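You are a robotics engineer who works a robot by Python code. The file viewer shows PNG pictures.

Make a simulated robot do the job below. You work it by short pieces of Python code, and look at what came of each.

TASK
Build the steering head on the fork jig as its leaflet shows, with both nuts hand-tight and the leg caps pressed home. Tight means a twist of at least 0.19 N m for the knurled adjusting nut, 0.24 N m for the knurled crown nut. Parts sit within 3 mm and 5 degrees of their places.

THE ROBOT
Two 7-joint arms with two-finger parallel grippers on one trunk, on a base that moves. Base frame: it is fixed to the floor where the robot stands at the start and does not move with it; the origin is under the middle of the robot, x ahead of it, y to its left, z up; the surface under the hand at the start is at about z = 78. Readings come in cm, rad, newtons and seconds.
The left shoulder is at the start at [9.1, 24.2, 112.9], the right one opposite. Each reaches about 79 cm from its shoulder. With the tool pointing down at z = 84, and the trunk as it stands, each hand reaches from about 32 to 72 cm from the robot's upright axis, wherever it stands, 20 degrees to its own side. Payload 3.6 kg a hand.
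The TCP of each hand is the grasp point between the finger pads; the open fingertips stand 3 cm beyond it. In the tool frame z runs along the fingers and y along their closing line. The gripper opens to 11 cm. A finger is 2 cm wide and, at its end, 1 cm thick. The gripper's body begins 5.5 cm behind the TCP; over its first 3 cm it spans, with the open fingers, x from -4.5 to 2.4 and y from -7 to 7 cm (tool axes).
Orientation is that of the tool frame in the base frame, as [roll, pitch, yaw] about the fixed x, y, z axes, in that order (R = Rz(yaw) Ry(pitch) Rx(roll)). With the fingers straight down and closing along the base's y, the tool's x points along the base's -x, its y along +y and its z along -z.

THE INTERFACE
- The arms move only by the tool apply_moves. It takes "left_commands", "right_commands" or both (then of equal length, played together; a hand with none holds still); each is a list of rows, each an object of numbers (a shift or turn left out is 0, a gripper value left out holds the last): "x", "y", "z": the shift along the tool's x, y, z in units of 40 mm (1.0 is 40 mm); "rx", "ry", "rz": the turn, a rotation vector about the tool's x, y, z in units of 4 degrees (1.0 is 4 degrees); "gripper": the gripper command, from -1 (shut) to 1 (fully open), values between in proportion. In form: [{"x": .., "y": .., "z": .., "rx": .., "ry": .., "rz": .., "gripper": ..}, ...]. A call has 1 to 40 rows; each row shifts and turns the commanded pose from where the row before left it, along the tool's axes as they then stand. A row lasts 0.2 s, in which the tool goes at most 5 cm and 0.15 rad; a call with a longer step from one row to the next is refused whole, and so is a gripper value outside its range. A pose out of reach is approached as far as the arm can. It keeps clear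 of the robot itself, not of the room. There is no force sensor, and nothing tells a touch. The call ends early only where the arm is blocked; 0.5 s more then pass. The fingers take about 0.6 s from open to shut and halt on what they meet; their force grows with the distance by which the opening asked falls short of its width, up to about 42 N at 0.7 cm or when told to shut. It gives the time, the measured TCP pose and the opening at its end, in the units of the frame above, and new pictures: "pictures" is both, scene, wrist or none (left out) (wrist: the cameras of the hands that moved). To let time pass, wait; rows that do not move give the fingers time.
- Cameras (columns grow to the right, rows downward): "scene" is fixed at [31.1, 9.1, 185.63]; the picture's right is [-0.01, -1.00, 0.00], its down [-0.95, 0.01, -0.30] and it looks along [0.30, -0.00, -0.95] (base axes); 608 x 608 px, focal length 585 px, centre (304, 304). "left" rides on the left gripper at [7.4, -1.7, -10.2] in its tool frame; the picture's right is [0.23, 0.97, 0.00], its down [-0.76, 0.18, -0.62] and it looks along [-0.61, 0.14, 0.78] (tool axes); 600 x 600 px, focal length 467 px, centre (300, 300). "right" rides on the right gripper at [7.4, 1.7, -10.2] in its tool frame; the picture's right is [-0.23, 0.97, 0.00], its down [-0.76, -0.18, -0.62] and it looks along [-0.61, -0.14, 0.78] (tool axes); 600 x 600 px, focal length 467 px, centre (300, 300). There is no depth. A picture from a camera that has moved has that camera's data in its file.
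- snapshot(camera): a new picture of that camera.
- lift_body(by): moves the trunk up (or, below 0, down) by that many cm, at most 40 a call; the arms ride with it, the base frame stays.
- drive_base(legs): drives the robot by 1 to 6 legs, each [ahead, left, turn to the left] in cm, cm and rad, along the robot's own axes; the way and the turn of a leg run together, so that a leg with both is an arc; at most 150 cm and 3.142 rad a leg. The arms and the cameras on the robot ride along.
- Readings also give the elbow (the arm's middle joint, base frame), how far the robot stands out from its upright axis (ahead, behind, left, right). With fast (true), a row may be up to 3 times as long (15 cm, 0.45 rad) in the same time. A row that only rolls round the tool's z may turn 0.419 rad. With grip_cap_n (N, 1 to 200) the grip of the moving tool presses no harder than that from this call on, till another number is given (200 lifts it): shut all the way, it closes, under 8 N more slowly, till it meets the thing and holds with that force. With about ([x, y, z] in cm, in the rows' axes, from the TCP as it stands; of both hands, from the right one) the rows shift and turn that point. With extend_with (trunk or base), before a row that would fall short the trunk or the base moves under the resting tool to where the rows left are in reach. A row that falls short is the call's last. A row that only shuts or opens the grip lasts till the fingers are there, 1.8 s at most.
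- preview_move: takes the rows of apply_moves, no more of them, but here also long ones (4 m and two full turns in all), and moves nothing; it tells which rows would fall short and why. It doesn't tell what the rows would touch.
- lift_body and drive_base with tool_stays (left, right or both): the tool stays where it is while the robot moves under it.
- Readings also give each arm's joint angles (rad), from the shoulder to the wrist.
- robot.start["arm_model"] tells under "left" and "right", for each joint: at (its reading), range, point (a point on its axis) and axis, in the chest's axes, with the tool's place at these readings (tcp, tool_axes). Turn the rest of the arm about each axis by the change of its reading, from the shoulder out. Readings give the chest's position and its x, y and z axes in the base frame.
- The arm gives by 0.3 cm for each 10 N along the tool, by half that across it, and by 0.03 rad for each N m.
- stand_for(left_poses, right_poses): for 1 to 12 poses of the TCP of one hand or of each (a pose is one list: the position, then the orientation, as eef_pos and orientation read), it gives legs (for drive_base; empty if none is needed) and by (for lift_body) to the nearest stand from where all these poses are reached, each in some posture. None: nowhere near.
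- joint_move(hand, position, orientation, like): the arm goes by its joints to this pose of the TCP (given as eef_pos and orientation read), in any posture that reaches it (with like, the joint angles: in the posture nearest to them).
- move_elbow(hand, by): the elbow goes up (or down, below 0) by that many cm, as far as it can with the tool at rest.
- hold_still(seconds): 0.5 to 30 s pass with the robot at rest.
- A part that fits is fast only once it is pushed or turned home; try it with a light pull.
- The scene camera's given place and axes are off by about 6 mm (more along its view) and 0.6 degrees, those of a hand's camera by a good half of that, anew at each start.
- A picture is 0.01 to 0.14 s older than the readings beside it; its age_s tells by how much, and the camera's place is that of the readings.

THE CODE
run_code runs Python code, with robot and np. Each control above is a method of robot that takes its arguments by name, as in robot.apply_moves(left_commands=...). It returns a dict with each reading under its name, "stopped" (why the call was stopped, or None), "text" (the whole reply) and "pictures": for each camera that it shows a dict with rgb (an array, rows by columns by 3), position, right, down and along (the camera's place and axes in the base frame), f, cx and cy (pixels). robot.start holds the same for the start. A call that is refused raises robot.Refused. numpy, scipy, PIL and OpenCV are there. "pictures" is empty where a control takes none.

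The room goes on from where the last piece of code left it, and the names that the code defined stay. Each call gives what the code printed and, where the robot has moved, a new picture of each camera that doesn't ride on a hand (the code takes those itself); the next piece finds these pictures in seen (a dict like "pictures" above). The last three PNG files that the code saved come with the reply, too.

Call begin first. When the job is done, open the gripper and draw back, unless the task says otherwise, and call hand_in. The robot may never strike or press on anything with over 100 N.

Request:
begin()

```text
The code runs in /workdir/runs/start0.
time_s: 0.0
left_eef_pos: [42.51, 27.53, 113.3]
left_orientation: [3.142, 0.001, -3.139]
left_gripper_width: 11.0
left_joint angles: [2.456, 0.993, -1.766, 1.941, 2.861, -2.244, 1.772]
left_elbow: [24.2, 48.84, 124.79]
right_eef_pos: [40.21, -8.65, 112.76]
right_orientation: [3.141, -0.002, 3.141]
right_gripper_width: 10.98
right_joint angles: [2.37, 0.504, -1.627, 1.909, -1.651, 1.981, -2.389]
right_elbow: [32.85, -36.61, 129.0]
trunk travel left (down, up): [-24.6, 51.7]
robot x, y, heading: [0.07, 0.18, -0.001]
stands out: [48.1, 27.1, 55.7, 42.6]
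chest position: [7.23, -0.1, 113.39]
chest axes: [[0.9798, 0.0, -0.2002], [0.0, 1.0, -0.0001], [0.2002, 0.0001, 0.9798]]
at 0 s; pictures: scene
```

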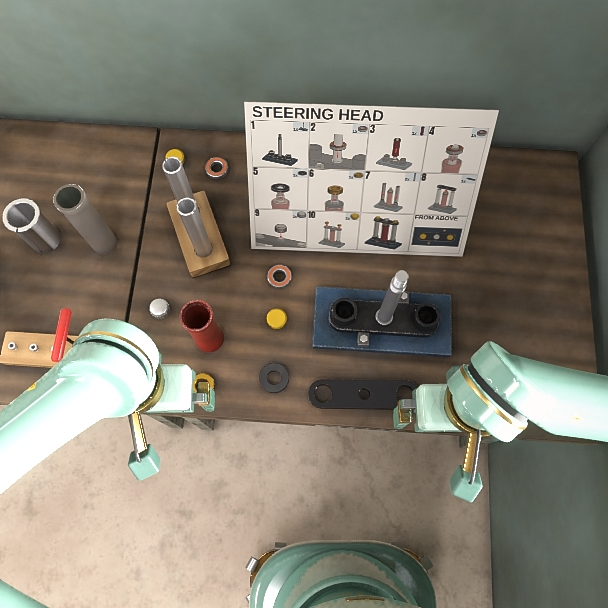

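```python
import numpy as np, cv2
from PIL import Image
print(robot.start.keys())
print(robot.start['arm_model'])
for k,v in robot.start['pictures'].items():
    print(k,{a:b for a,b in v.items() if a!='rgb'})
sc=robot.start['pictures']['scene']['rgb']
Image.fromarray(sc).crop((235,90,515,270)).resize((1400,900),Image.LANCZOS).save('leaf.png')
r=robot.snapshot(camera='left'); print(r['text'])
Image.fromarray(r['pictures']['left']['rgb']).save('l.png')
r=robot.snapshot(camera='right'); print(r['text'])
Image.fromarray(r['pictures']['right']['rgb']).save('r.png')
```

```text
dict_keys(['stopped', 'text', 'time_s', 'left_eef_pos', 'left_orientation', 'left_gripper_width', 'left_joint angles', 'left_elbow', 'right_eef_pos', 'right_orientation', 'right_gripper_width', 'right_joint angles', 'right_elbow', 'trunk travel left (down, up)', 'robot x, y, heading', 'stands out', 'chest position', 'chest axes', 'pictures', 'arm_model'])
{'left': {'at': [2.45568, 0.99379, -1.7668, 1.94098, 2.8599, -2.24484, 1.77099], 'range': [[-1.15192, 2.96706], [-0.40143, 2.56563], [-2.56563, 2.56563], [0.03491, 2.51327], [-2.86234, 2.86234], [-2.86234, 2.86234], [-3.00197, 3.00197]], 'point': [[1.93, 17.36, 0.02], [1.93, 24.16, 0.02], [5.16, 32.0, 3.97], [14.66, 48.75, 14.7], [20.92, 43.07, 19.38], [30.73, 27.36, 25.76], [31.83, 27.36, 20.37]], 'axis': [[0.0, -1.0, -0.0001], [-0.7742, -0.0001, 0.633], [-0.3453, -0.838, -0.4224], [0.6561, 0.1063, -0.7472], [-0.5006, 0.8022, -0.3254], [-0.932, 0.1714, 0.3193], [-0.201, 0.0004, 0.9796]], 'slides': [False, False, False, False, False, False, False], 'tcp': [34.55, 27.35, 7.15], 'tool_axes': [[-0.9796, -0.0012, -0.201], [-0.0011, 1.0, -0.0006], [0.201, -0.0004, -0.9796]]}, 'right': {'at': [2.36946, 0.50423, -1.62752, 1.90939, -1.65108, 1.98008, -2.38901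], 'range': [[-1.15192, 2.96706], [-0.40143, 2.56563], [-2.56563, 2.56563], [0.03491, 2.51327], [-2.86234, 2.86234], [-2.86234, 2.86234], [-3.00197, 3.00197]], 'point': [[1.93, -17.38, 0.02], [1.93, -24.18, 0.01], [7.65, -28.7, 5.89], [22.08, -36.71, 20.49], [25.53, -28.11, 23.25], [28.52, -8.82, 24.83], [29.62, -8.82, 19.44]], 'axis': [[0.0, -1.0, -0.0001], [0.7169, 0.0001, -0.6972], [0.6104, -0.4832, 0.6276], [-0.6966, 0.0495, 0.7157], [0.1527, 0.985, 0.0805], [-0.4802, 0.632, -0.6083], [0.1997, 0.0001, -0.9799]], 'slides': [False, False, False, False, False, False, False], 'tcp': [32.32, -8.82, 6.21], 'tool_axes': [[-0.9799, -0.0002, -0.1997], [-0.0003, 1.0, 0.0001], [0.1997, 0.0001, -0.9799]]}}
scene {'position': array([ 31.1 ,   9.1 , 185.63]), 'right': array([-0.0053, -1.    ,  0.    ]), 'down': array([-0.9526,  0.0051, -0.304 ]), 'along': array([ 0.304 , -0.0016, -0.9527]), 'f': 584.8, 'cx': 304.0, 'cy': 304.0, 'age_s': 0.037}
right {'position': array([ 32.7 ,  -7.01, 123.06]), 'right': array([ 2.267e-01,  9.740e-01, -4.000e-04]), 'down': array([ 0.7613, -0.177 ,  0.6238]), 'along': array([ 0.6074, -0.1417, -0.7816]), 'f': 466.8, 'cx': 300.0, 'cy': 300.0, 'age_s': 0.026}
left {'position': array([ 35.24,  25.52, 123.55]), 'right': array([-0.2279,  0.9737,  0.0015]), 'down': array([0.7614, 0.1772, 0.6235]), 'along': array([ 0.6068,  0.1432, -0.7818]), 'f': 466.8, 'cx': 300.0, 'cy': 300.0, 'age_s': 0.032}
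taken
taken
at 0 s; pictures: leaf.png, l.png, r.png
```

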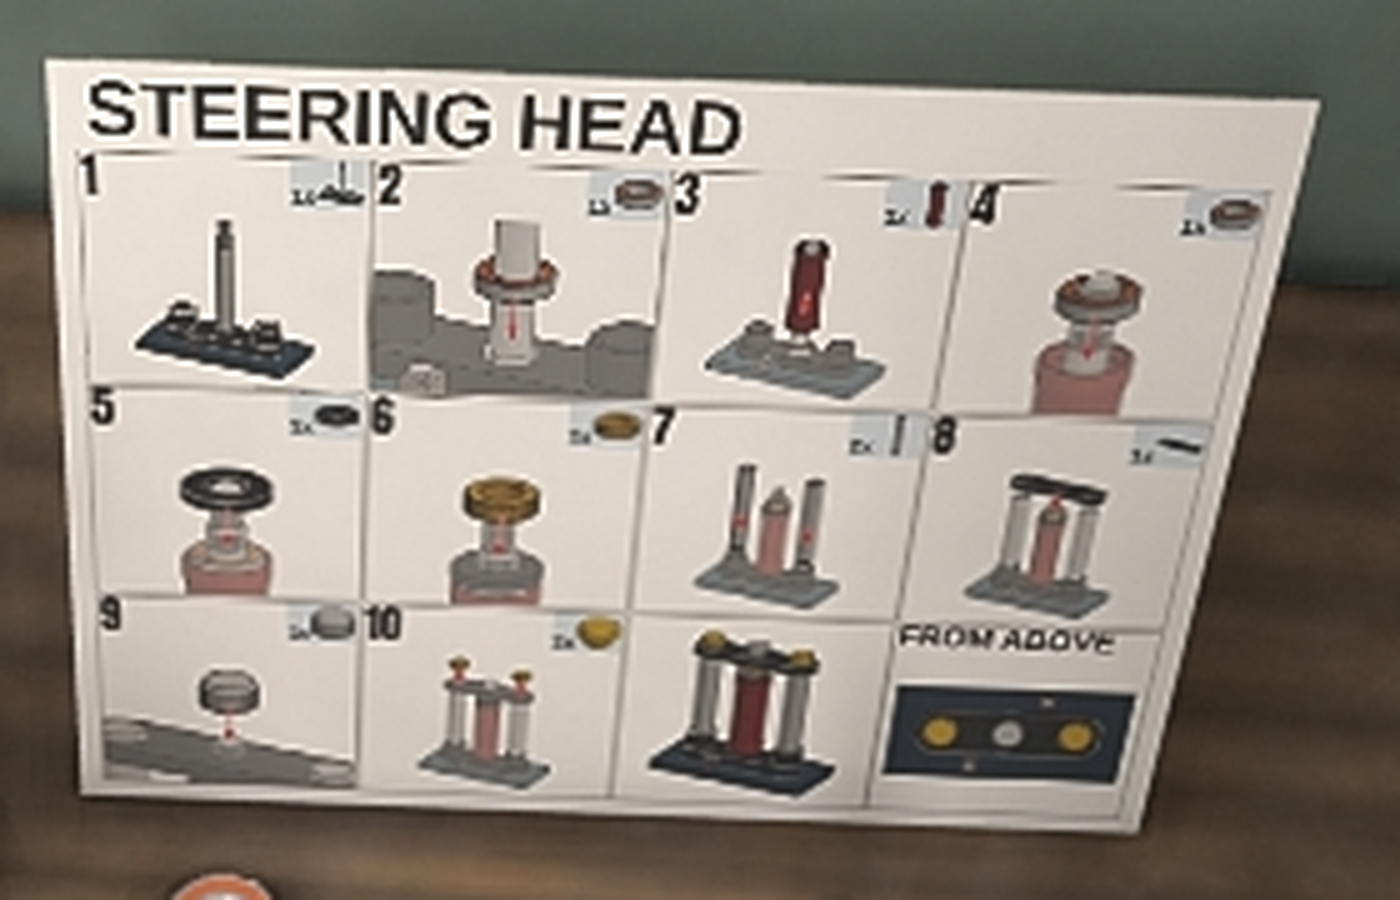

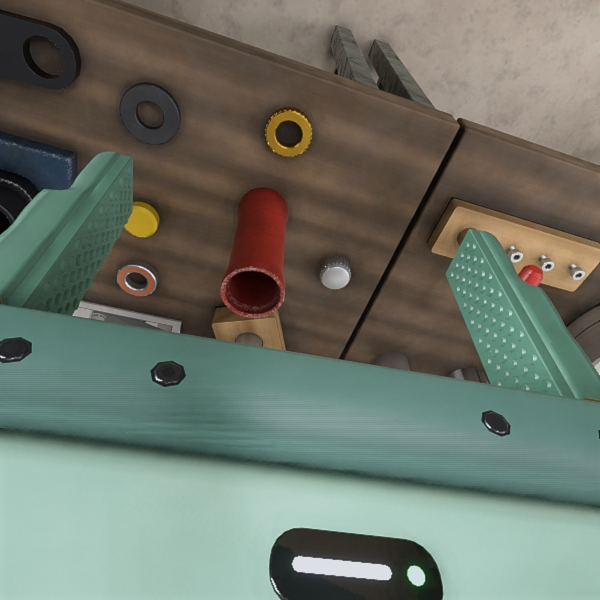

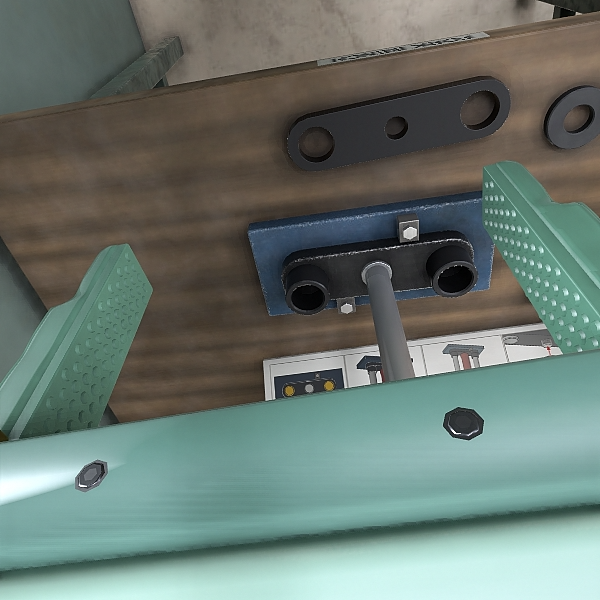

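```python
from scipy.spatial.transform import Rotation as Rot
import time
S={'last':robot.start}
def upd(r):
    if 'left_eef_pos' in r: S['last']=r
    return r
def pose(h):
    r=S['last']
    return np.array(r[h+'_eef_pos'],float), Rot.from_euler('xyz',r[h+'_orientation']).as_matrix()
def ray(c,u,v):
    d=np.array(c['along'])+np.array(c['right'])*(u-c['cx'])/c['f']+np.array(c['down'])*(v-c['cy'])/c['f']
    return np.array(c['position'],float), d/np.linalg.norm(d)
def hit(c,u,v,z):
    o,d=ray(c,u,v); return o+d*(z-o[2])/d[2]
def proj(c,p):
    q=np.array(p,float)-c['position']
    z=q@c['along']
    return np.stack([c['cx']+c['f']*(q@c['right'])/z, c['cy']+c['f']*(q@c['down'])/z],-1)
def tri(obs):
    A=np.zeros((3,3));b=np.zeros(3)
    for c,u,v in obs:
        o,d=ray(c,u,v);M=np.eye(3)-np.outer(d,d);A+=M;b+=M@o
    p=np.linalg.solve(A,b)
    return p,[np.round(proj(c,p)-[u,v],1) for c,u,v in obs]
def crop(c,box,s,name):
    im=Image.fromarray(c['rgb'] if isinstance(c,dict) else c).crop(box)
    im.resize((int(im.width*s),int(im.height*s)),Image.BICUBIC).save(name)
np.set_printoptions(precision=2,suppress=True,linewidth=150)
c0=robot.start['pictures']['scene']; cl0=robot.start['pictures']['left']; cr0=robot.start['pictures']['right']
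for n,(u,v,z) in dict(bear1=(279.5,275.5,79),cap1=(276,318,80),washer=(274,377,78.5),nut=(204,383,79),tube=(209,340,78),crown=(159,307,80),bear2=(216,167,79),cap2=(175,157,80),plate=(364,393,79),stem=(384,318,82),leafb=(356,252,78)).items():
    print(n,hit(c0,u,v,z))
crop(c0,(0,130,310,440),4,'a.png')
crop(c0,(290,250,470,430),6,'b.png')
```

```text
bear1 [70.97 13.65 79.  ]
cap1 [62.07 14.21 80.  ]
washer [51.15 14.54 78.5 ]
nut [50.01 27.35 79.  ]
tube [58.38 26.96 78.  ]
crown [64.36 36.37 80.  ]
bear2 [94.97 26.96 79.  ]
cap2 [96.75 35.34 80.  ]
plate [48.02 -1.94 79.  ]
stem [61.38 -5.83 82.  ]
leafb [76.24 -1.48 78.  ]
at 0 s; pictures: a.png, b.png
```

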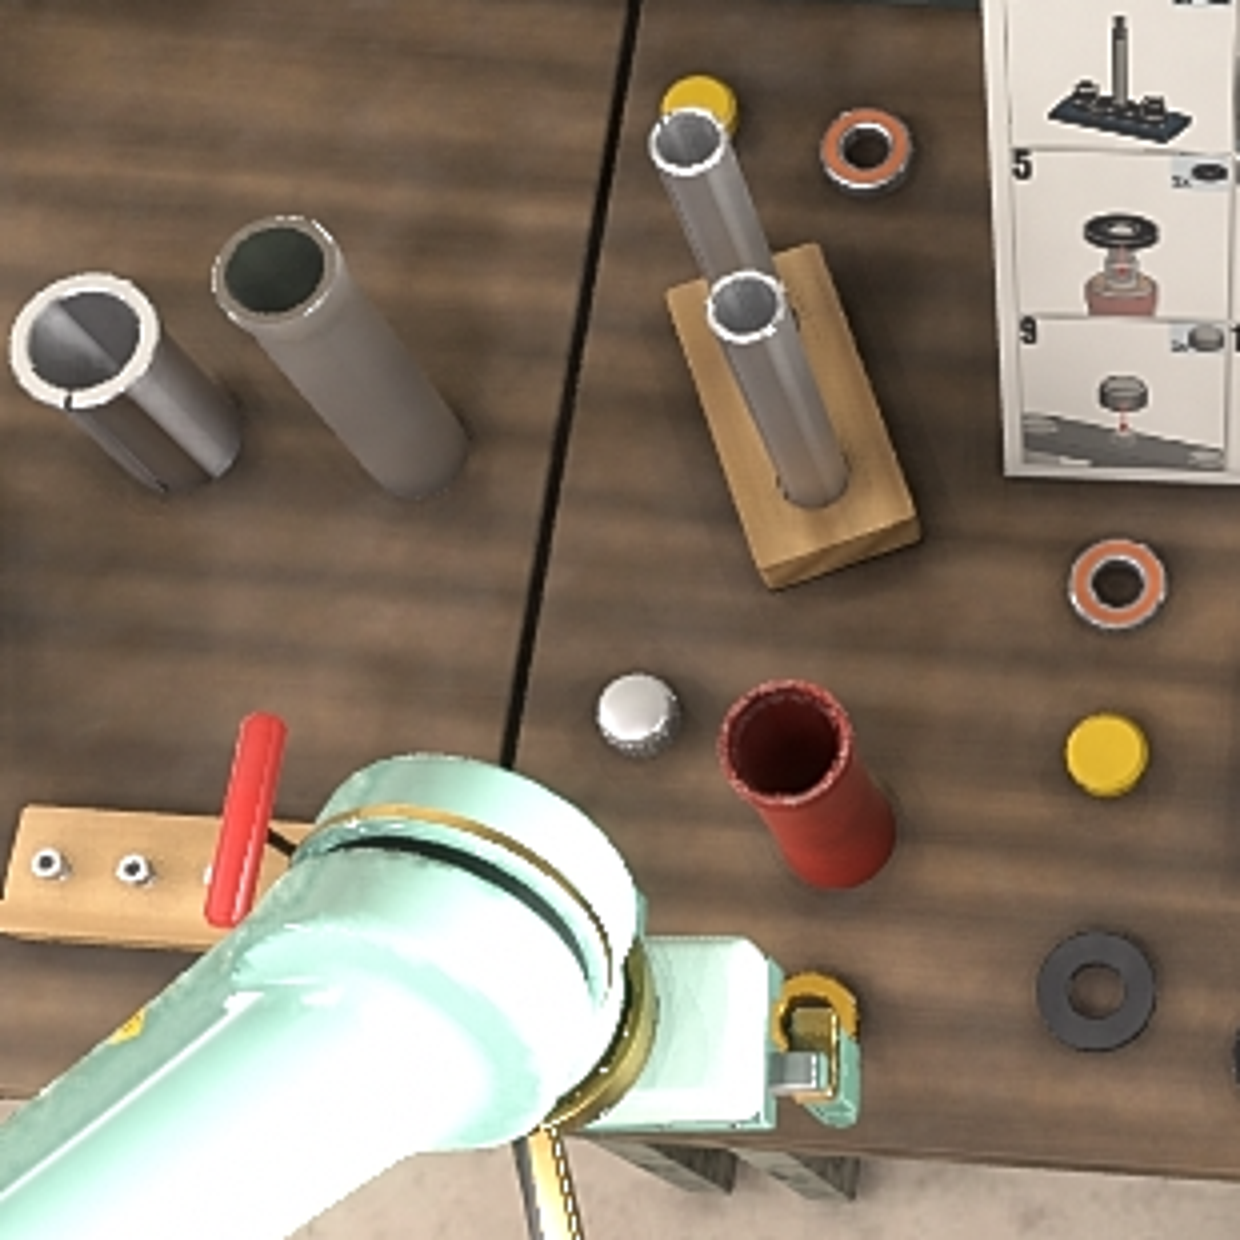

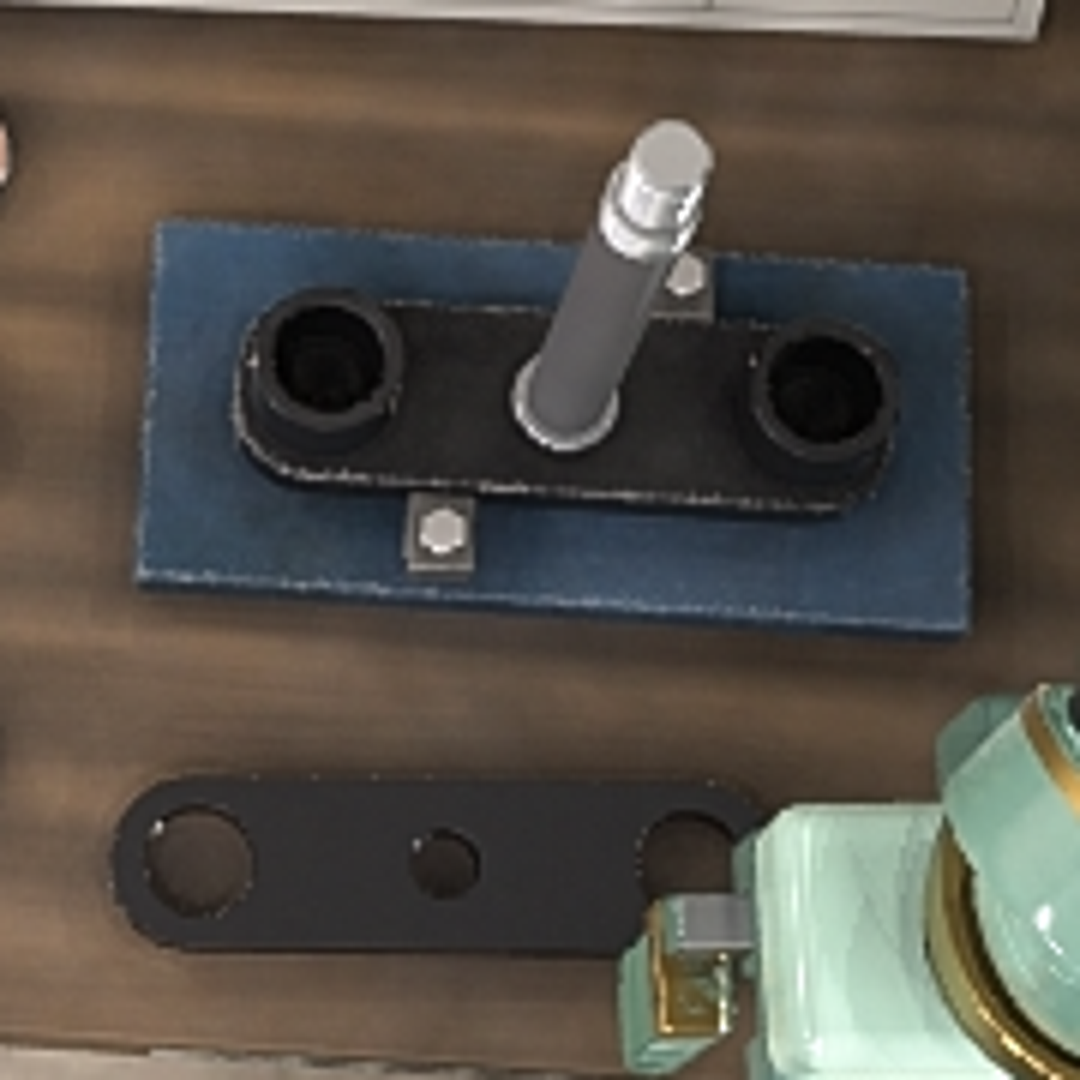

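```python
CMD={h:pose(h) for h in ('left','right')}
def Rdown(yaw=0.,tilt=0.):
    # fingers down, tool x to base -x at yaw 0; tilt>0 points the fingers forward (deg)
    R0=np.diag([-1.,1,-1])
    return Rot.from_euler('z',yaw,degrees=True).as_matrix()@Rot.from_euler('y',-tilt,degrees=True).as_matrix()@R0
def rows_to(p0,R0,p1,R1,step=3.0,astep=0.12,n=None):
    p1=np.array(p1,float)
    rv=Rot.from_matrix(R0.T@R1).as_rotvec()
    if n is None: n=max(1,int(np.ceil(np.linalg.norm(p1-p0)/step-1e-6)),int(np.ceil(np.linalg.norm(rv)/astep-1e-6)))
    rows=[];R=R0.copy()
    for i in range(n):
        d=R.T@((p1-p0)/n)/4.0; w=np.degrees(rv/n)/4
        rows.append(dict(x=float(d[0]),y=float(d[1]),z=float(d[2]),rx=float(w[0]),ry=float(w[1]),rz=float(w[2])))
        R=R@Rot.from_rotvec(rv/n).as_matrix()
    return rows
def show(h):
    p,R=pose(h); r=S['last']
    e=np.degrees(Rot.from_matrix(R@CMD[h][1].T).as_rotvec())
    print(h,'p',p,'err',p-CMD[h][0],'aerr',e,'w',r[h+'_gripper_width'],'t',r['time_s'],'stop',r['stopped'])
def send(h,rows,**kw):
    for i in range(0,len(rows),40):
        r=upd(robot.apply_moves(**{h+'_commands':rows[i:i+40]},**kw))
        if r['stopped']: 
            print('STOPPED',r['stopped']); break
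    return r
def move(h,p,R=None,step=3.0,astep=0.12,grip=None,quiet=False,**kw):
    p0,R0=CMD[h]
    if R is None: R=R0
    rows=rows_to(p0,R0,p,R,step,astep)
    if grip is not None: rows[0]['gripper']=grip
    r=send(h,rows,**kw)
    CMD[h]=(np.array(p,float),R.copy())
    if not quiet or r['stopped']: show(h)
    if r['stopped']: CMD[h]=pose(h)
    return r
def snap(cam,name=None,rot=False):
    c=robot.snapshot(camera=cam)['pictures'][cam]
    if name:
        im=Image.fromarray(c['rgb'])
        (im.rotate(180) if rot else im).save(name)
    return c
print(robot.preview_move(right_commands=rows_to(*CMD['right'],[62,-4,120],Rdown(0,22)))['text'])
r=move('right',[45,-8,120],Rdown(0,10))
r=move('right',[62,-2,120],Rdown(8,22))
print(r['text'])
c1=snap('right','r.png',True)
```

```text
every row is in reach
right p [ 44.99  -7.7  120.32] err [-0.01  0.3   0.32] aerr [-0.09  0.09 -0.05] w 10.98 t 1.1 stop None
right p [ 61.98  -1.94 120.25] err [-0.02  0.06  0.25] aerr [0.08 0.07 0.03] w 10.98 t 3.1 stop None
time_s: 3.1
left_eef_pos: [42.51, 27.53, 113.33]
left_orientation: [3.142, 0.001, -3.139]
left_gripper_width: 11.0
left_joint angles: [2.456, 0.993, -1.768, 1.939, 2.861, -2.246, 1.77]
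left_elbow: [24.5, 48.57, 124.95]
right_eef_pos: [61.98, -1.94, 120.25]
right_orientation: [3.14, 0.383, -3.002]
right_gripper_width: 10.98
right_joint angles: [2.363, 0.054, -1.768, 0.935, -1.829, 1.826, -2.99]
right_elbow: [35.4, -23.2, 129.76]
right joints allow a turn about the tool's z of: [6.283, 0.0]
trunk travel left (down, up): [-24.6, 51.7]
robot x, y, heading: [0.07, 0.18, -0.001]
stands out: [64.8, 27.1, 55.7, 30.3]
chest position: [7.21, -0.11, 113.39]
chest axes: [[0.9798, 0.0, -0.2], [0.0, 1.0, 0.0], [0.2, 0.0, 0.9798]]
at 3 s; pictures: scene, r.png
```

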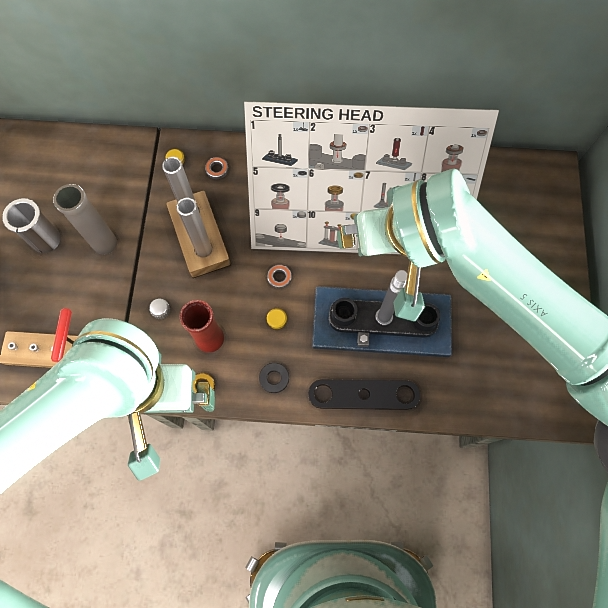

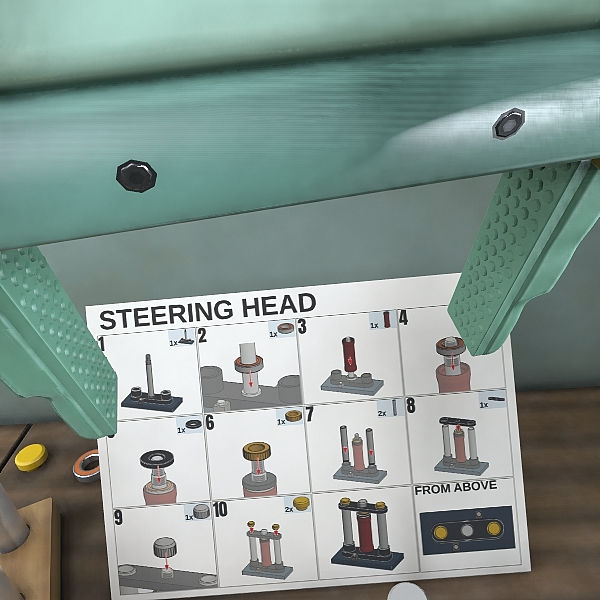

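```python
im=np.rot90(c1['rgb'],2).copy()
crop(im,(85,300,315,600),4.5,'a.png')
crop(im,(295,290,535,590),4.5,'b.png')
```

```text
at 3 s; pictures: a.png, b.png
```

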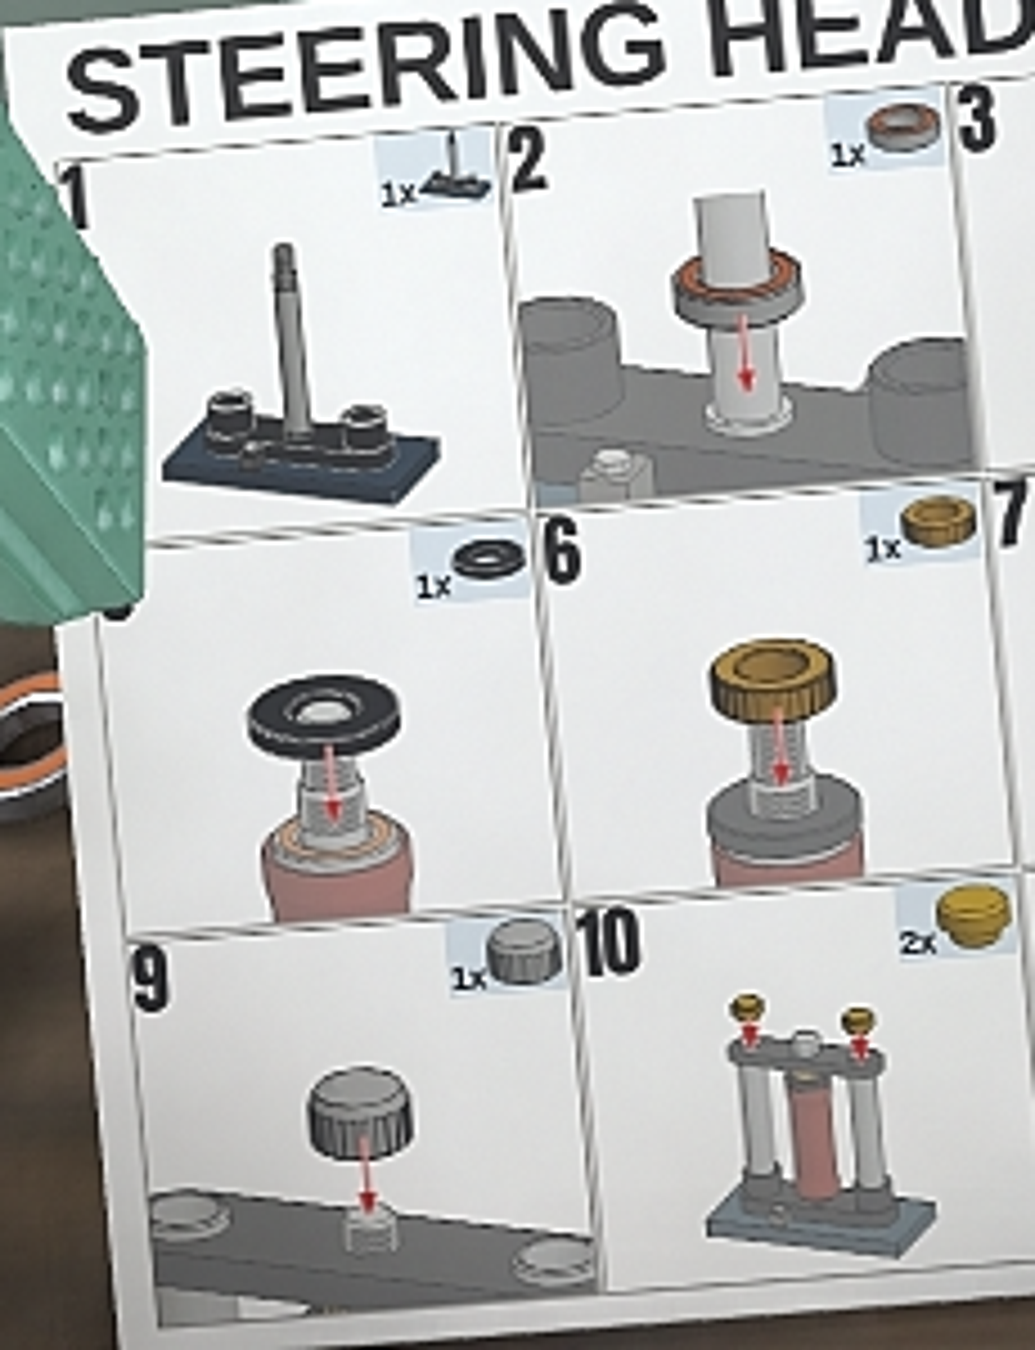

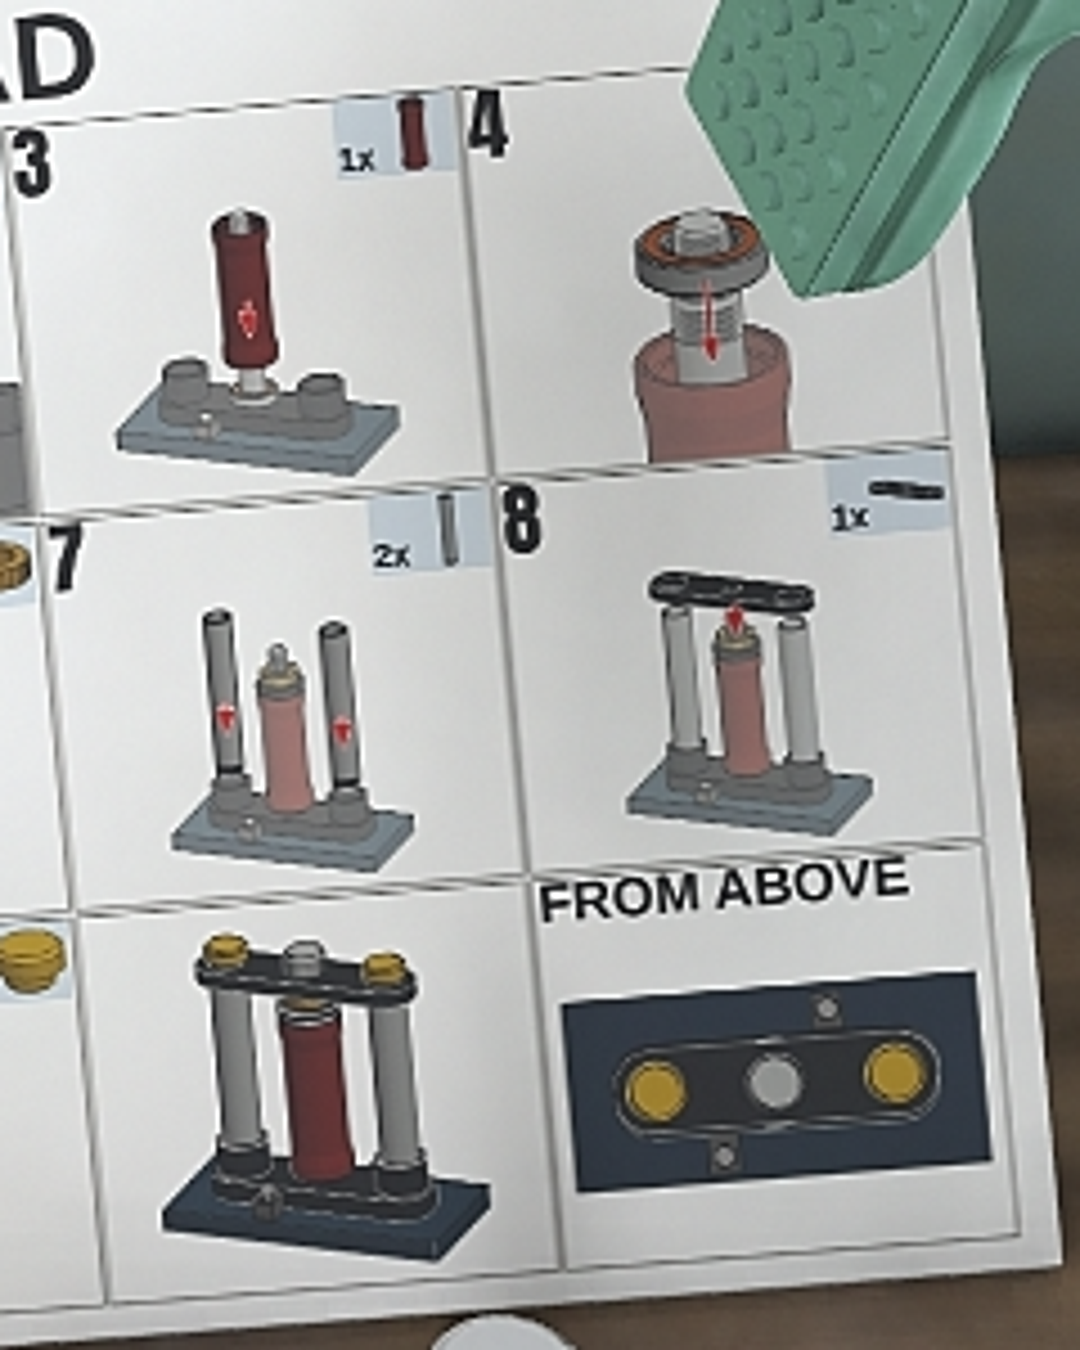

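```python
def P(p,R): return [float(x) for x in p]+[float(x) for x in Rot.from_matrix(R).as_euler('xyz')]
for nm,p,R in [('bear2 down',[95,27,81.5],Rdown()),('bear2 20',[95,27,81.5],Rdown(0,20)),('bear2 45',[94,27,81],Rdown(0,45)),('cap2',[97,35,82],Rdown()),('stem',[61,-6,107],Rdown()),('stem hi',[61,-6,122],Rdown()),('leg2',[87,32,98],Rdown())]:
    print(nm, robot.stand_for(left_poses=[P(p,R)])['text'])
for n,(u,v,z) in dict(edge=(300,425,78),edgeL=(20,407,78),wall=(200,130,78),leafL=(252,249,78),legA=(203,249,81),legB=(191,213,81),pipe1=(103,240,78),pipe2=(43,238,78),floorwall=(490,500,0),tableR=(578,152,78)).items():
    print(n,hit(c0,u,v,z))
def height(c,u,v,xy):
    o,d=ray(c,u,v); t=((np.array(xy)-o[:2])@d[:2])/(d[:2]@d[:2]); return o+t*d
print(height(c0,186.5,206.5,hit(c0,203,249,81)[:2]),height(c0,172,165.5,hit(c0,191,213,81)[:2]),height(c0,68.5,197.5,hit(c0,103,240,78)[:2]),height(c0,21,215,hit(c0,43,238,78)[:2]),height(c0,196.5,315.5,hit(c0,209,337.5,78)[:2]))
```

```text
bear2 down legs: [[30.0, 0.0, 0.0], [0.0, 0.0, -0.524]]
by: 0.0
bear2 20 legs: [[22.5, 7.5, 0.0], [0.0, 0.0, -0.262]]
by: -10.0
bear2 45 legs: [[22.5, 7.5, 0.0]]
by: -10.0
cap2 legs: [[30.0, 15.0, 0.0], [0.0, 0.0, -0.524]]
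by: 0.0
stem legs: [[7.5, -15.0, 0.0]]
by: 0.0
stem hi legs: [[22.5, -7.5, 0.0]]
by: 0.0
leg2 legs: [[30.0, 7.5, 0.0]]
by: 0.0
edge [42.43  9.77 78.  ]
edgeL [45.95 60.97 78.  ]
wall [104.54  30.91  78.  ]
leafL [77.   19.21 78.  ]
legA [75.77 28.42 81.  ]
legB [83.48 31.15 81.  ]
pipe1 [79.1  49.08 78.  ]
pipe2 [79.6  61.15 78.  ]
floorwall [ 28.12 -46.87   0.  ]
tableR [ 98.75 -48.98  78.  ]
[75.84 28.24 98.63] [83.5  31.11 98.69] [79.07 49.12 95.88] [79.76 61.   87.94] [58.96 26.84 92.34]
at 3 s; pictures: scene
```

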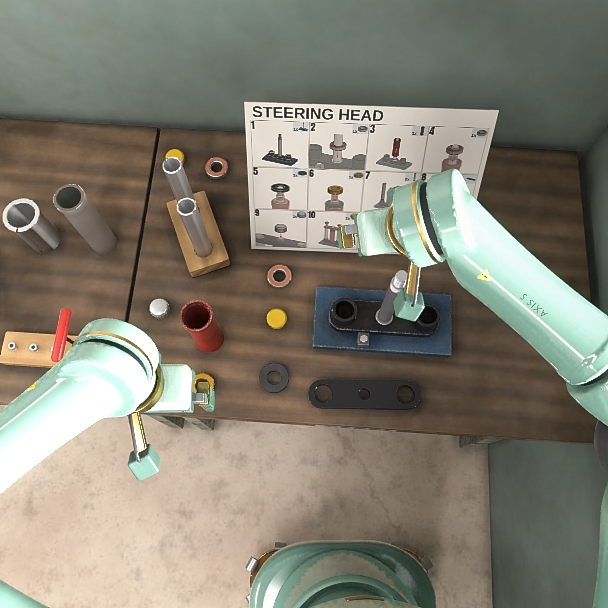

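```python
MOUNT={'left':np.array([7.4,-1.7,-10.2]),'right':np.array([7.4,1.7,-10.2])}
def camR(c): return np.stack([c['right'],c['down'],c['along']],1)
LOG=[]
def shot(h,name=None,rot=True):
    c=snap(h,name,rot); c=dict(c); c['hand']=h; c['cmd']=(CMD[h][0].copy(),CMD[h][1].copy()); c['read']=pose(h); c['q']=S['last'][h+'_joint angles']
    LOG.append(c)
    pc,Rc=c['cmd']; pr,Rr=c['read']
    print(len(LOG)-1,h,'cam in cmd',Rc.T@(c['position']-pc),'cam in read',Rr.T@(c['position']-pr),'rot cmd',np.degrees(Rot.from_matrix(Rc.T@camR(c)).as_rotvec()),'rot read',np.degrees(Rot.from_matrix(Rr.T@camR(c)).as_rotvec()))
    return c
shot('right')
move('right',[52,-6,118],Rdown(0,0)); shot('right')
move('right',[46,-8,112],Rdown(0,10)); shot('right')
move('right',[44,-14,108],Rdown(25,15)); shot('right','r.png')
shot('left')
move('left',[48,22,108],Rdown(0,0)); shot('left')
move('left',[52,22,108],Rdown(-25,0)); shot('left')
move('left',[54,28,110],Rdown(0,12)); shot('left','l.png')
print(S['last']['text'])
```

```text
0 right cam in cmd [  7.46   1.61 -10.43] cam in read [  7.55   1.57 -10.19] rot cmd [-27.37 -34.43  98.81] rot read [-27.35 -34.54  98.77]
right p [ 52.02  -6.09 118.  ] err [ 0.02 -0.09  0.  ] aerr [-0.15 -0.23 -0.03] w 10.98 t 4.3 stop None
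1 right cam in cmd [  7.35   1.59 -10.19] cam in read [  7.33   1.65 -10.22] rot cmd [-27.58 -34.84  98.74] rot read [-27.49 -34.54  98.8 ]
right p [ 45.92  -8.36 112.36] err [-0.08 -0.36  0.36] aerr [ 0.09 -0.08 -0.02] w 10.98 t 5.3 stop None
2 right cam in cmd [  7.33   1.28 -10.51] cam in read [  7.3    1.65 -10.15] rot cmd [-27.73 -34.51  98.88] rot read [-27.6  -34.51  98.83]
STOPPED stopped in row 3 (right hand): the arm was blocked; the commanded pose is now the measured one
right p [ 45.18  -9.63 111.13] err [1.18 4.37 3.13] aerr [ -0.94   3.19 -17.98] w 10.98 t 6.2 stop stopped in row 3 (right hand): the arm was blocked; the commanded pose is now the measured one
3 right cam in cmd [  7.42   1.66 -10.27] cam in read [  7.42   1.66 -10.27] rot cmd [-27.32 -34.51  98.76] rot read [-27.32 -34.51  98.76]
4 left cam in cmd [  7.28  -1.94 -10.31] cam in read [  7.27  -1.99 -10.33] rot cmd [-32.32 -25.72  73.79] rot read [-32.37 -25.67  73.8 ]
left p [ 47.89  21.69 108.29] err [-0.11 -0.31  0.29] aerr [-0.09 -0.06  0.15] w 11.0 t 8.0 stop None
5 left cam in cmd [  7.46  -2.12 -10.51] cam in read [  7.34  -1.81 -10.22] rot cmd [-32.45 -25.78  73.72] rot read [-32.47 -25.73  73.9 ]
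left p [ 51.97  21.79 108.12] err [-0.03 -0.21  0.12] aerr [-0.16  0.14 -0.36] w 11.0 t 9.2 stop None
6 left cam in cmd [  7.24  -1.94 -10.37] cam in read [  7.3   -1.82 -10.24] rot cmd [-32.25 -26.01  74.11] rot read [-32.52 -25.81  73.82]
left p [ 54.04  28.01 110.09] err [0.04 0.01 0.09] aerr [ 0.09  0.2  -0.3 ] w 11.0 t 10.6 stop None
7 left cam in cmd [  7.22  -1.84 -10.4 ] cam in read [  7.3   -1.89 -10.29] rot cmd [-32.34 -25.6   74.17] rot read [-32.5  -25.67  73.82]
time_s: 10.6
left_eef_pos: [54.04, 28.01, 110.09]
left_orientation: [3.14, 0.206, 3.136]
left_gripper_width: 11.0
left_joint angles: [2.178, 0.888, -1.62, 1.695, 2.395, -2.046, 1.491]
left_elbow: [29.37, 46.37, 121.34]
right_eef_pos: [45.2, -9.65, 111.14]
right_orientation: [3.142, 0.202, -3.021]
right_gripper_width: 10.98
right_joint angles: [2.344, 0.546, -1.674, 1.93, -1.82, 1.843, -2.478]
right_elbow: [32.82, -37.67, 127.36]
left joints allow a turn about the tool's z of: [5.061, -1.92]
trunk travel left (down, up): [-24.6, 51.7]
robot x, y, heading: [0.07, 0.18, -0.001]
stands out: [57.3, 27.1, 53.4, 43.9]
chest position: [7.16, 0.12, 113.31]
chest axes: [[0.9797, -0.0002, -0.2006], [0.0, 1.0, -0.0012], [0.2006, 0.0012, 0.9797]]
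at 11 s; pictures: scene, r.png, l.png
```

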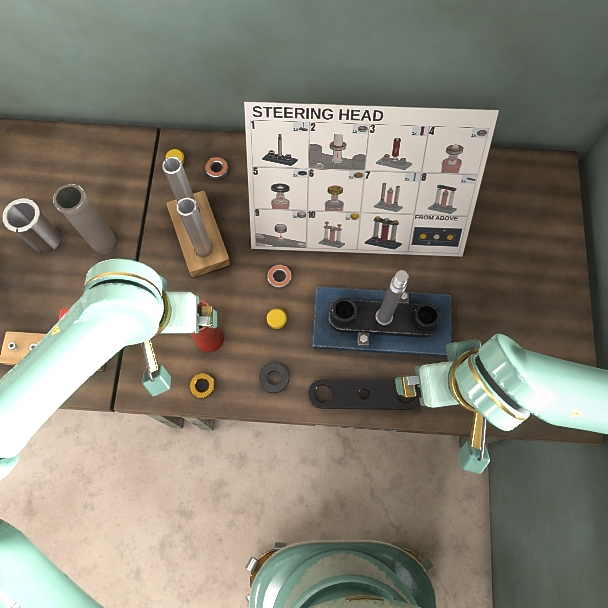

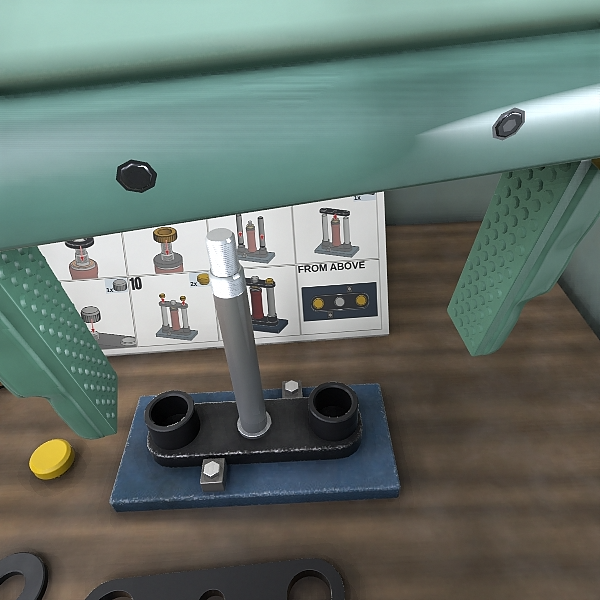

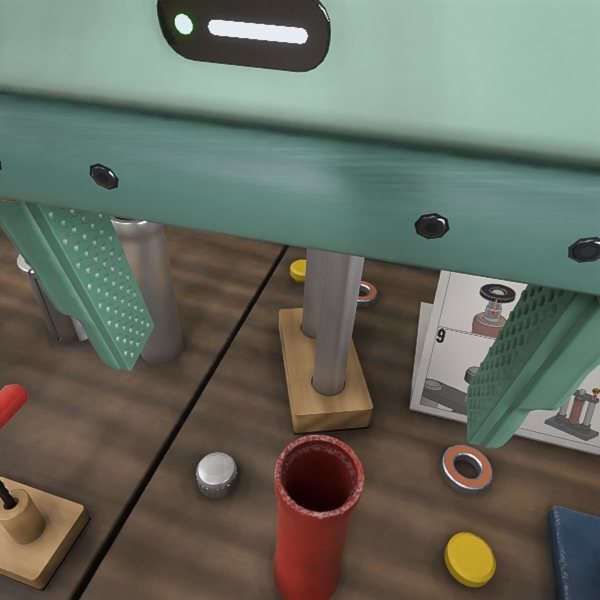

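```python
r=upd(robot.hold_still(seconds=1.0)); show('left'); show('right')
r=upd(robot.drive_base(legs=[[0,8,0]])); print(r['text'])
CMD={h:pose(h) for h in ('left','right')}
shot('left'); shot('right')
r=upd(robot.hold_still(seconds=1.0)); show('left'); show('right')
```

```text
left p [ 54.05  27.97 110.08] err [ 0.05 -0.03  0.08] aerr [-0.03  0.2  -0.21] w 11.0 t 11.6 stop None
right p [ 45.2   -9.65 111.14] err [ 0.02 -0.02  0.01] aerr [-0.01  0.11 -0.11] w 10.98 t 11.6 stop None
time_s: 13.2
left_eef_pos: [54.05, 35.85, 110.19]
left_orientation: [3.142, 0.205, 3.141]
left_gripper_width: 11.0
left_joint angles: [2.178, 0.888, -1.618, 1.695, 2.395, -2.044, 1.491]
left_elbow: [29.39, 54.53, 121.52]
right_eef_pos: [45.24, -1.72, 111.18]
right_orientation: [3.14, 0.202, -3.018]
right_gripper_width: 10.98
right_joint angles: [2.344, 0.546, -1.674, 1.93, -1.82, 1.843, -2.478]
right_elbow: [33.19, -30.09, 128.07]
trunk travel left (down, up): [-24.6, 51.7]
robot x, y, heading: [-0.19, 7.98, 0.002]
stands out: [57.3, 27.1, 53.2, 44.0]
chest position: [7.45, 7.99, 113.32]
chest axes: [[0.9796, 0.0024, -0.2008], [-0.0024, 1.0, 0.0002], [0.2008, 0.0003, 0.9796]]
8 left cam in cmd [  7.52  -1.79 -10.23] cam in read [  7.52  -1.79 -10.23] rot cmd [-32.62 -25.8   73.91] rot read [-32.62 -25.8   73.91]
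9 right cam in cmd [  7.47   1.75 -10.2 ] cam in read [  7.47   1.75 -10.2 ] rot cmd [-27.48 -34.47  98.83] rot read [-27.48 -34.47  98.83]
left p [ 54.05  35.86 110.18] err [ 0.    0.01 -0.01] aerr [0. 0. 0.] w 11.0 t 14.2 stop None
right p [ 45.24  -1.7  111.18] err [0.   0.02 0.  ] aerr [0. 0. 0.] w 10.98 t 14.2 stop None
at 14 s; pictures: scene
```

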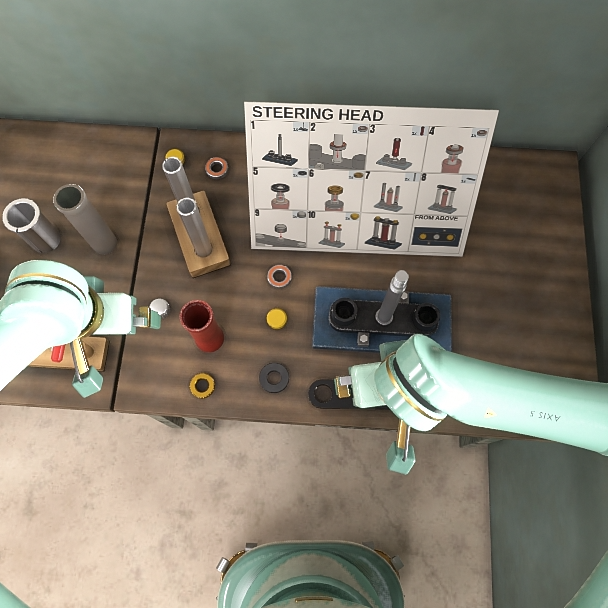

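```python
move('left',[52,30,112],Rdown(-45,0)); shot('left')
move('left',[50,32,112],Rdown(-90,0)); shot('left','a.png')
move('left',[50,34,112],Rdown(-135,5)); shot('left','b.png')
move('left',[48,34,112],Rdown(-110,25)); shot('left','l.png')
print(S['last']['text'])
```

```text
left p [ 51.86  30.32 111.66] err [-0.14  0.32 -0.34] aerr [ 0.14  0.27 -0.18] w 11.0 t 16.6 stop None
10 left cam in cmd [  7.5   -1.7  -10.04] cam in read [  7.22  -1.87 -10.34] rot cmd [-32.25 -25.67  74.03] rot read [-32.55 -25.79  73.82]
left p [ 49.92  32.14 112.06] err [-0.08  0.14  0.06] aerr [-0.   -0.03 -0.1 ] w 11.0 t 18.5 stop None
11 left cam in cmd [  7.28  -1.8  -10.31] cam in read [  7.14  -1.73 -10.25] rot cmd [-32.49 -25.75  73.73] rot read [-32.48 -25.74  73.62]
left p [ 49.84  34.01 111.75] err [-0.16  0.01 -0.25] aerr [-0.01  0.13 -0.09] w 11.0 t 20.4 stop None
12 left cam in cmd [  7.33  -1.78 -10.  ] cam in read [  7.39  -1.69 -10.27] rot cmd [-32.57 -25.98  73.88] rot read [-32.6  -25.81  73.85]
left p [ 49.04  34.26 111.82] err [ 1.04  0.26 -0.18] aerr [  8.5   -5.76 -12.23] w 11.0 t 21.4 stop None
13 left cam in cmd [  6.01   1.23 -11.3 ] cam in read [  7.13  -1.54 -10.08] rot cmd [-21.07 -23.13  86.52] rot read [-32.48 -25.75  73.77]
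time_s: 21.4
left_eef_pos: [49.04, 34.26, 111.82]
left_orientation: [3.116, 0.259, 0.999]
left_gripper_width: 11.0
left_joint angles: [2.086, 0.904, -1.531, 1.609, 2.843, -2.229, -0.545]
left_elbow: [28.73, 55.18, 121.2]
left hand out of reach, approached as far as the arm can: row 3 (row 3: joint 5 at its end (1 is at the shoulder); short by 0.3 cm and 0.052 rad)
right_eef_pos: [45.41, -1.69, 111.31]
right_orientation: [3.139, 0.204, -3.017]
right_gripper_width: 10.98
right_joint angles: [2.29, 0.548, -1.674, 1.937, -1.855, 1.829, -2.466]
right_elbow: [33.11, -29.85, 128.41]
left joints allow a turn about the tool's z of: [2.443, -3.665]
trunk travel left (down, up): [-25.3, 51.0]
robot x, y, heading: [-0.17, 7.97, 0.002]
stands out: [56.5, 27.1, 53.6, 44.1]
chest position: [6.82, 7.82, 114.68]
chest axes: [[0.9825, 0.0023, -0.1862], [-0.0023, 1.0, 0.0001], [0.1862, 0.0003, 0.9825]]
at 21 s; pictures: scene, a.png, b.png, l.png
```

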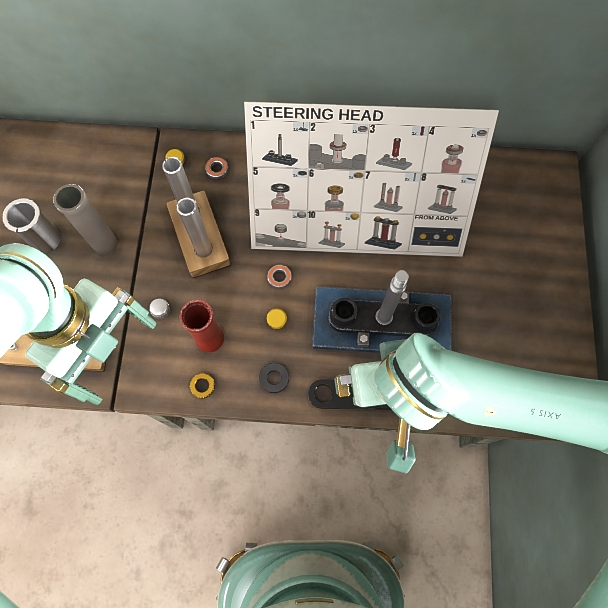

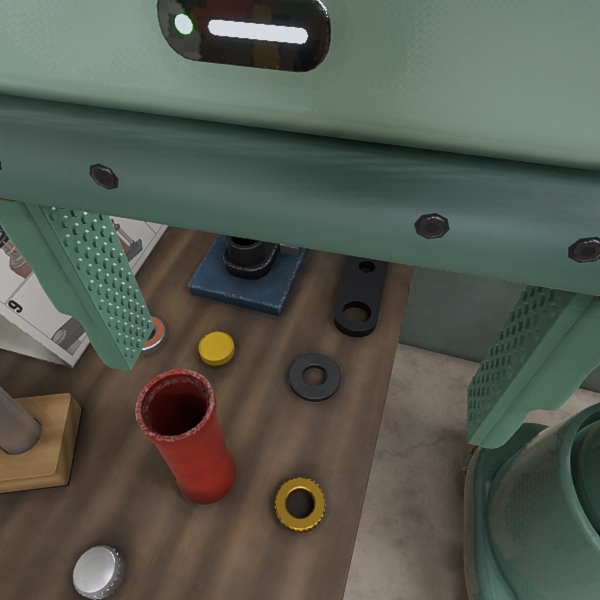

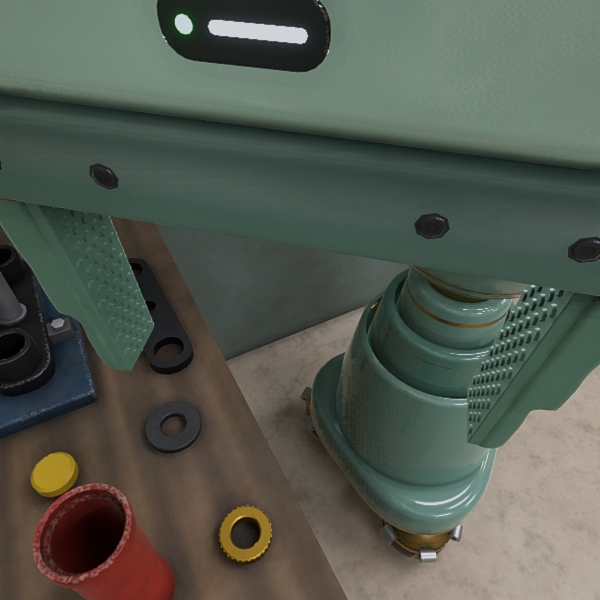

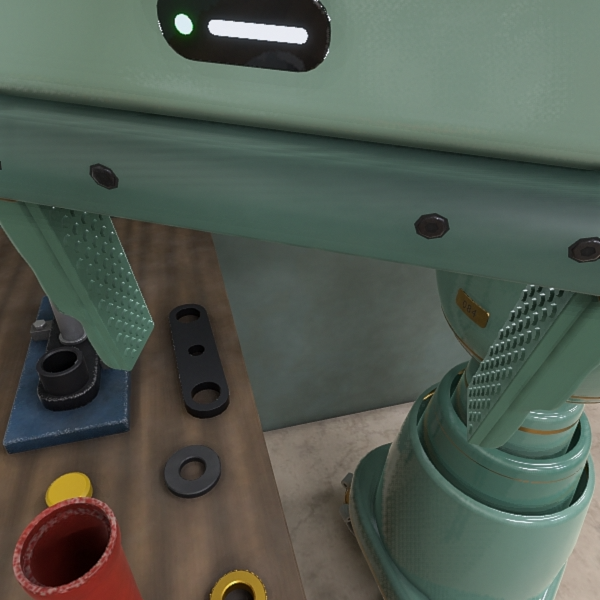

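```python
from scipy.optimize import least_squares
AM=robot.start['arm_model']
def chest(r=None):
    r=r or S['last']; A=np.array(r['chest axes']).T; U,_,V=np.linalg.svd(A)
    return np.array(r['chest position'],float),U@V
def fk(h,q,ch=None):
    m=AM[h]; cp,cR=ch or chest()
    R=np.eye(3);t=np.zeros(3);pts=[]
    for i in range(7):
        a=np.array(m['axis'][i]);a=a/np.linalg.norm(a);p=np.array(m['point'][i])
        pts.append(R@p+t)
        Ri=Rot.from_rotvec(a*(q[i]-m['at'][i])).as_matrix()
        t=t+R@(p-Ri@p);R=R@Ri
    T=np.array(m['tool_axes']).T; U,_,V=np.linalg.svd(T);T=U@V
    return cp+cR@(R@np.array(m['tcp'])+t), cR@R@T, np.array([cp+cR@x for x in pts])
for h in ('left','right'):
    p,R,pts=fk(h,S['last'][h+'_joint angles']); print(p,pose(h)[0],np.degrees(Rot.from_matrix(R@pose(h)[1].T).as_rotvec()),pts[3],S['last'][h+'_elbow'])
def ik(h,p,R,q0,ch=None,elz=None,wm=0.02):
    rg=np.array(AM[h]['range']);mid=rg.mean(1);hw=(rg[:,1]-rg[:,0])/2
    def f(q):
        pp,RR,pts=fk(h,q,ch)
        e=[pp-p,20*Rot.from_matrix(RR@R.T).as_rotvec(),wm*((q-mid)/hw)**3*5]
        if elz is not None: e.append([0.02*(pts[3][2]-elz)])
        return np.concatenate(e)
    s=least_squares(f,np.clip(q0,rg[:,0]+1e-3,rg[:,1]-1e-3),bounds=(rg[:,0],rg[:,1]),max_nfev=60)
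    return s.x,np.linalg.norm(s.fun[:6]),fk(h,s.x,ch)[2]
def short(r): return 'out of reach' in r['text']
def send(h,rows,**kw):
    for i in range(0,len(rows),40):
        r=upd(robot.apply_moves(**{h+'_commands':rows[i:i+40]},**kw))
        if r['stopped'] or short(r):
            print('!!',r['stopped'],[l for l in r['text'].split('\n') if 'out of reach' in l]); break
    return r
class Halt(Exception): pass
def move(h,p,R=None,step=3.0,astep=0.12,grip=None,quiet=False,check=True,**kw):
    p0,R0=CMD[h]
    if R is None: R=R0
    rows=rows_to(p0,R0,p,R,step,astep)
    if check:
        t=robot.preview_move(**{h+'_commands':rows[:40]})['text']
        if 'every row is in reach' not in t: raise Halt(t)
    if grip is not None: rows[0]['gripper']=grip
    r=send(h,rows,**kw)
    CMD[h]=(np.array(p,float),R.copy())
    bad=r['stopped'] or short(r)
    if not quiet or bad: show(h)
    if bad:
        CMD[h]=pose(h); raise Halt('move ended early')
    return r
def st():
    r=S['last']
    for h in ('left','right'): print(h,r[h+'_eef_pos'],'q',r[h+'_joint angles'],'elb',r[h+'_elbow'],'w',r[h+'_gripper_width'])
    print('base',r['robot x, y, heading'],'out',r['stands out'],'chest',r['chest position'])
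CMD['left']=pose('left')
move('left',[52,30,114],Rdown(-90,0)); shot('left')
move('left',[52,28,114],Rdown(-30,20)); shot('left'); st()
```

```text
[ 48.98  34.02 111.83] [ 49.04  34.26 111.82] [ 0.01 -0.06 -0.17] [ 29.01  54.75 121.42] [28.73, 55.18, 121.2]
[ 45.34  -1.89 111.34] [ 45.41  -1.69 111.31] [-0.05 -0.08 -0.13] [ 33.21 -30.08 128.36] [33.11, -29.85, 128.41]
left p [ 51.98  30.07 113.87] err [-0.02  0.07 -0.13] aerr [-0.06 -0.09  0.07] w 11.0 t 23.1 stop None
14 left cam in cmd [  7.35  -1.68 -10.31] cam in read [  7.27  -1.63 -10.45] rot cmd [-32.72 -25.76  73.7 ] rot read [-32.59 -25.79  73.75]
left p [ 51.92  27.91 113.9 ] err [-0.08 -0.09 -0.1 ] aerr [ 0.1  -0.32  0.21] w 11.0 t 25.6 stop None
15 left cam in cmd [  7.36  -1.86 -10.18] cam in read [  7.27  -1.67 -10.31] rot cmd [-32.9  -25.78  73.67] rot read [-32.47 -25.82  73.74]
left [51.92, 27.91, 113.9] q [2.374, 0.826, -1.806, 1.822, 2.358, -1.642, 0.949] elb [27.85, 52.96, 127.56] w 11.0
right [45.39, -1.67, 111.27] q [2.288, 0.546, -1.674, 1.937, -1.855, 1.827, -2.464] elb [33.11, -29.85, 128.41] w 10.98
base [-0.19, 7.97, 0.002] out [56.9, 27.1, 52.3, 44.1] chest [6.8, 7.84, 114.69]
at 26 s; pictures: scene
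```

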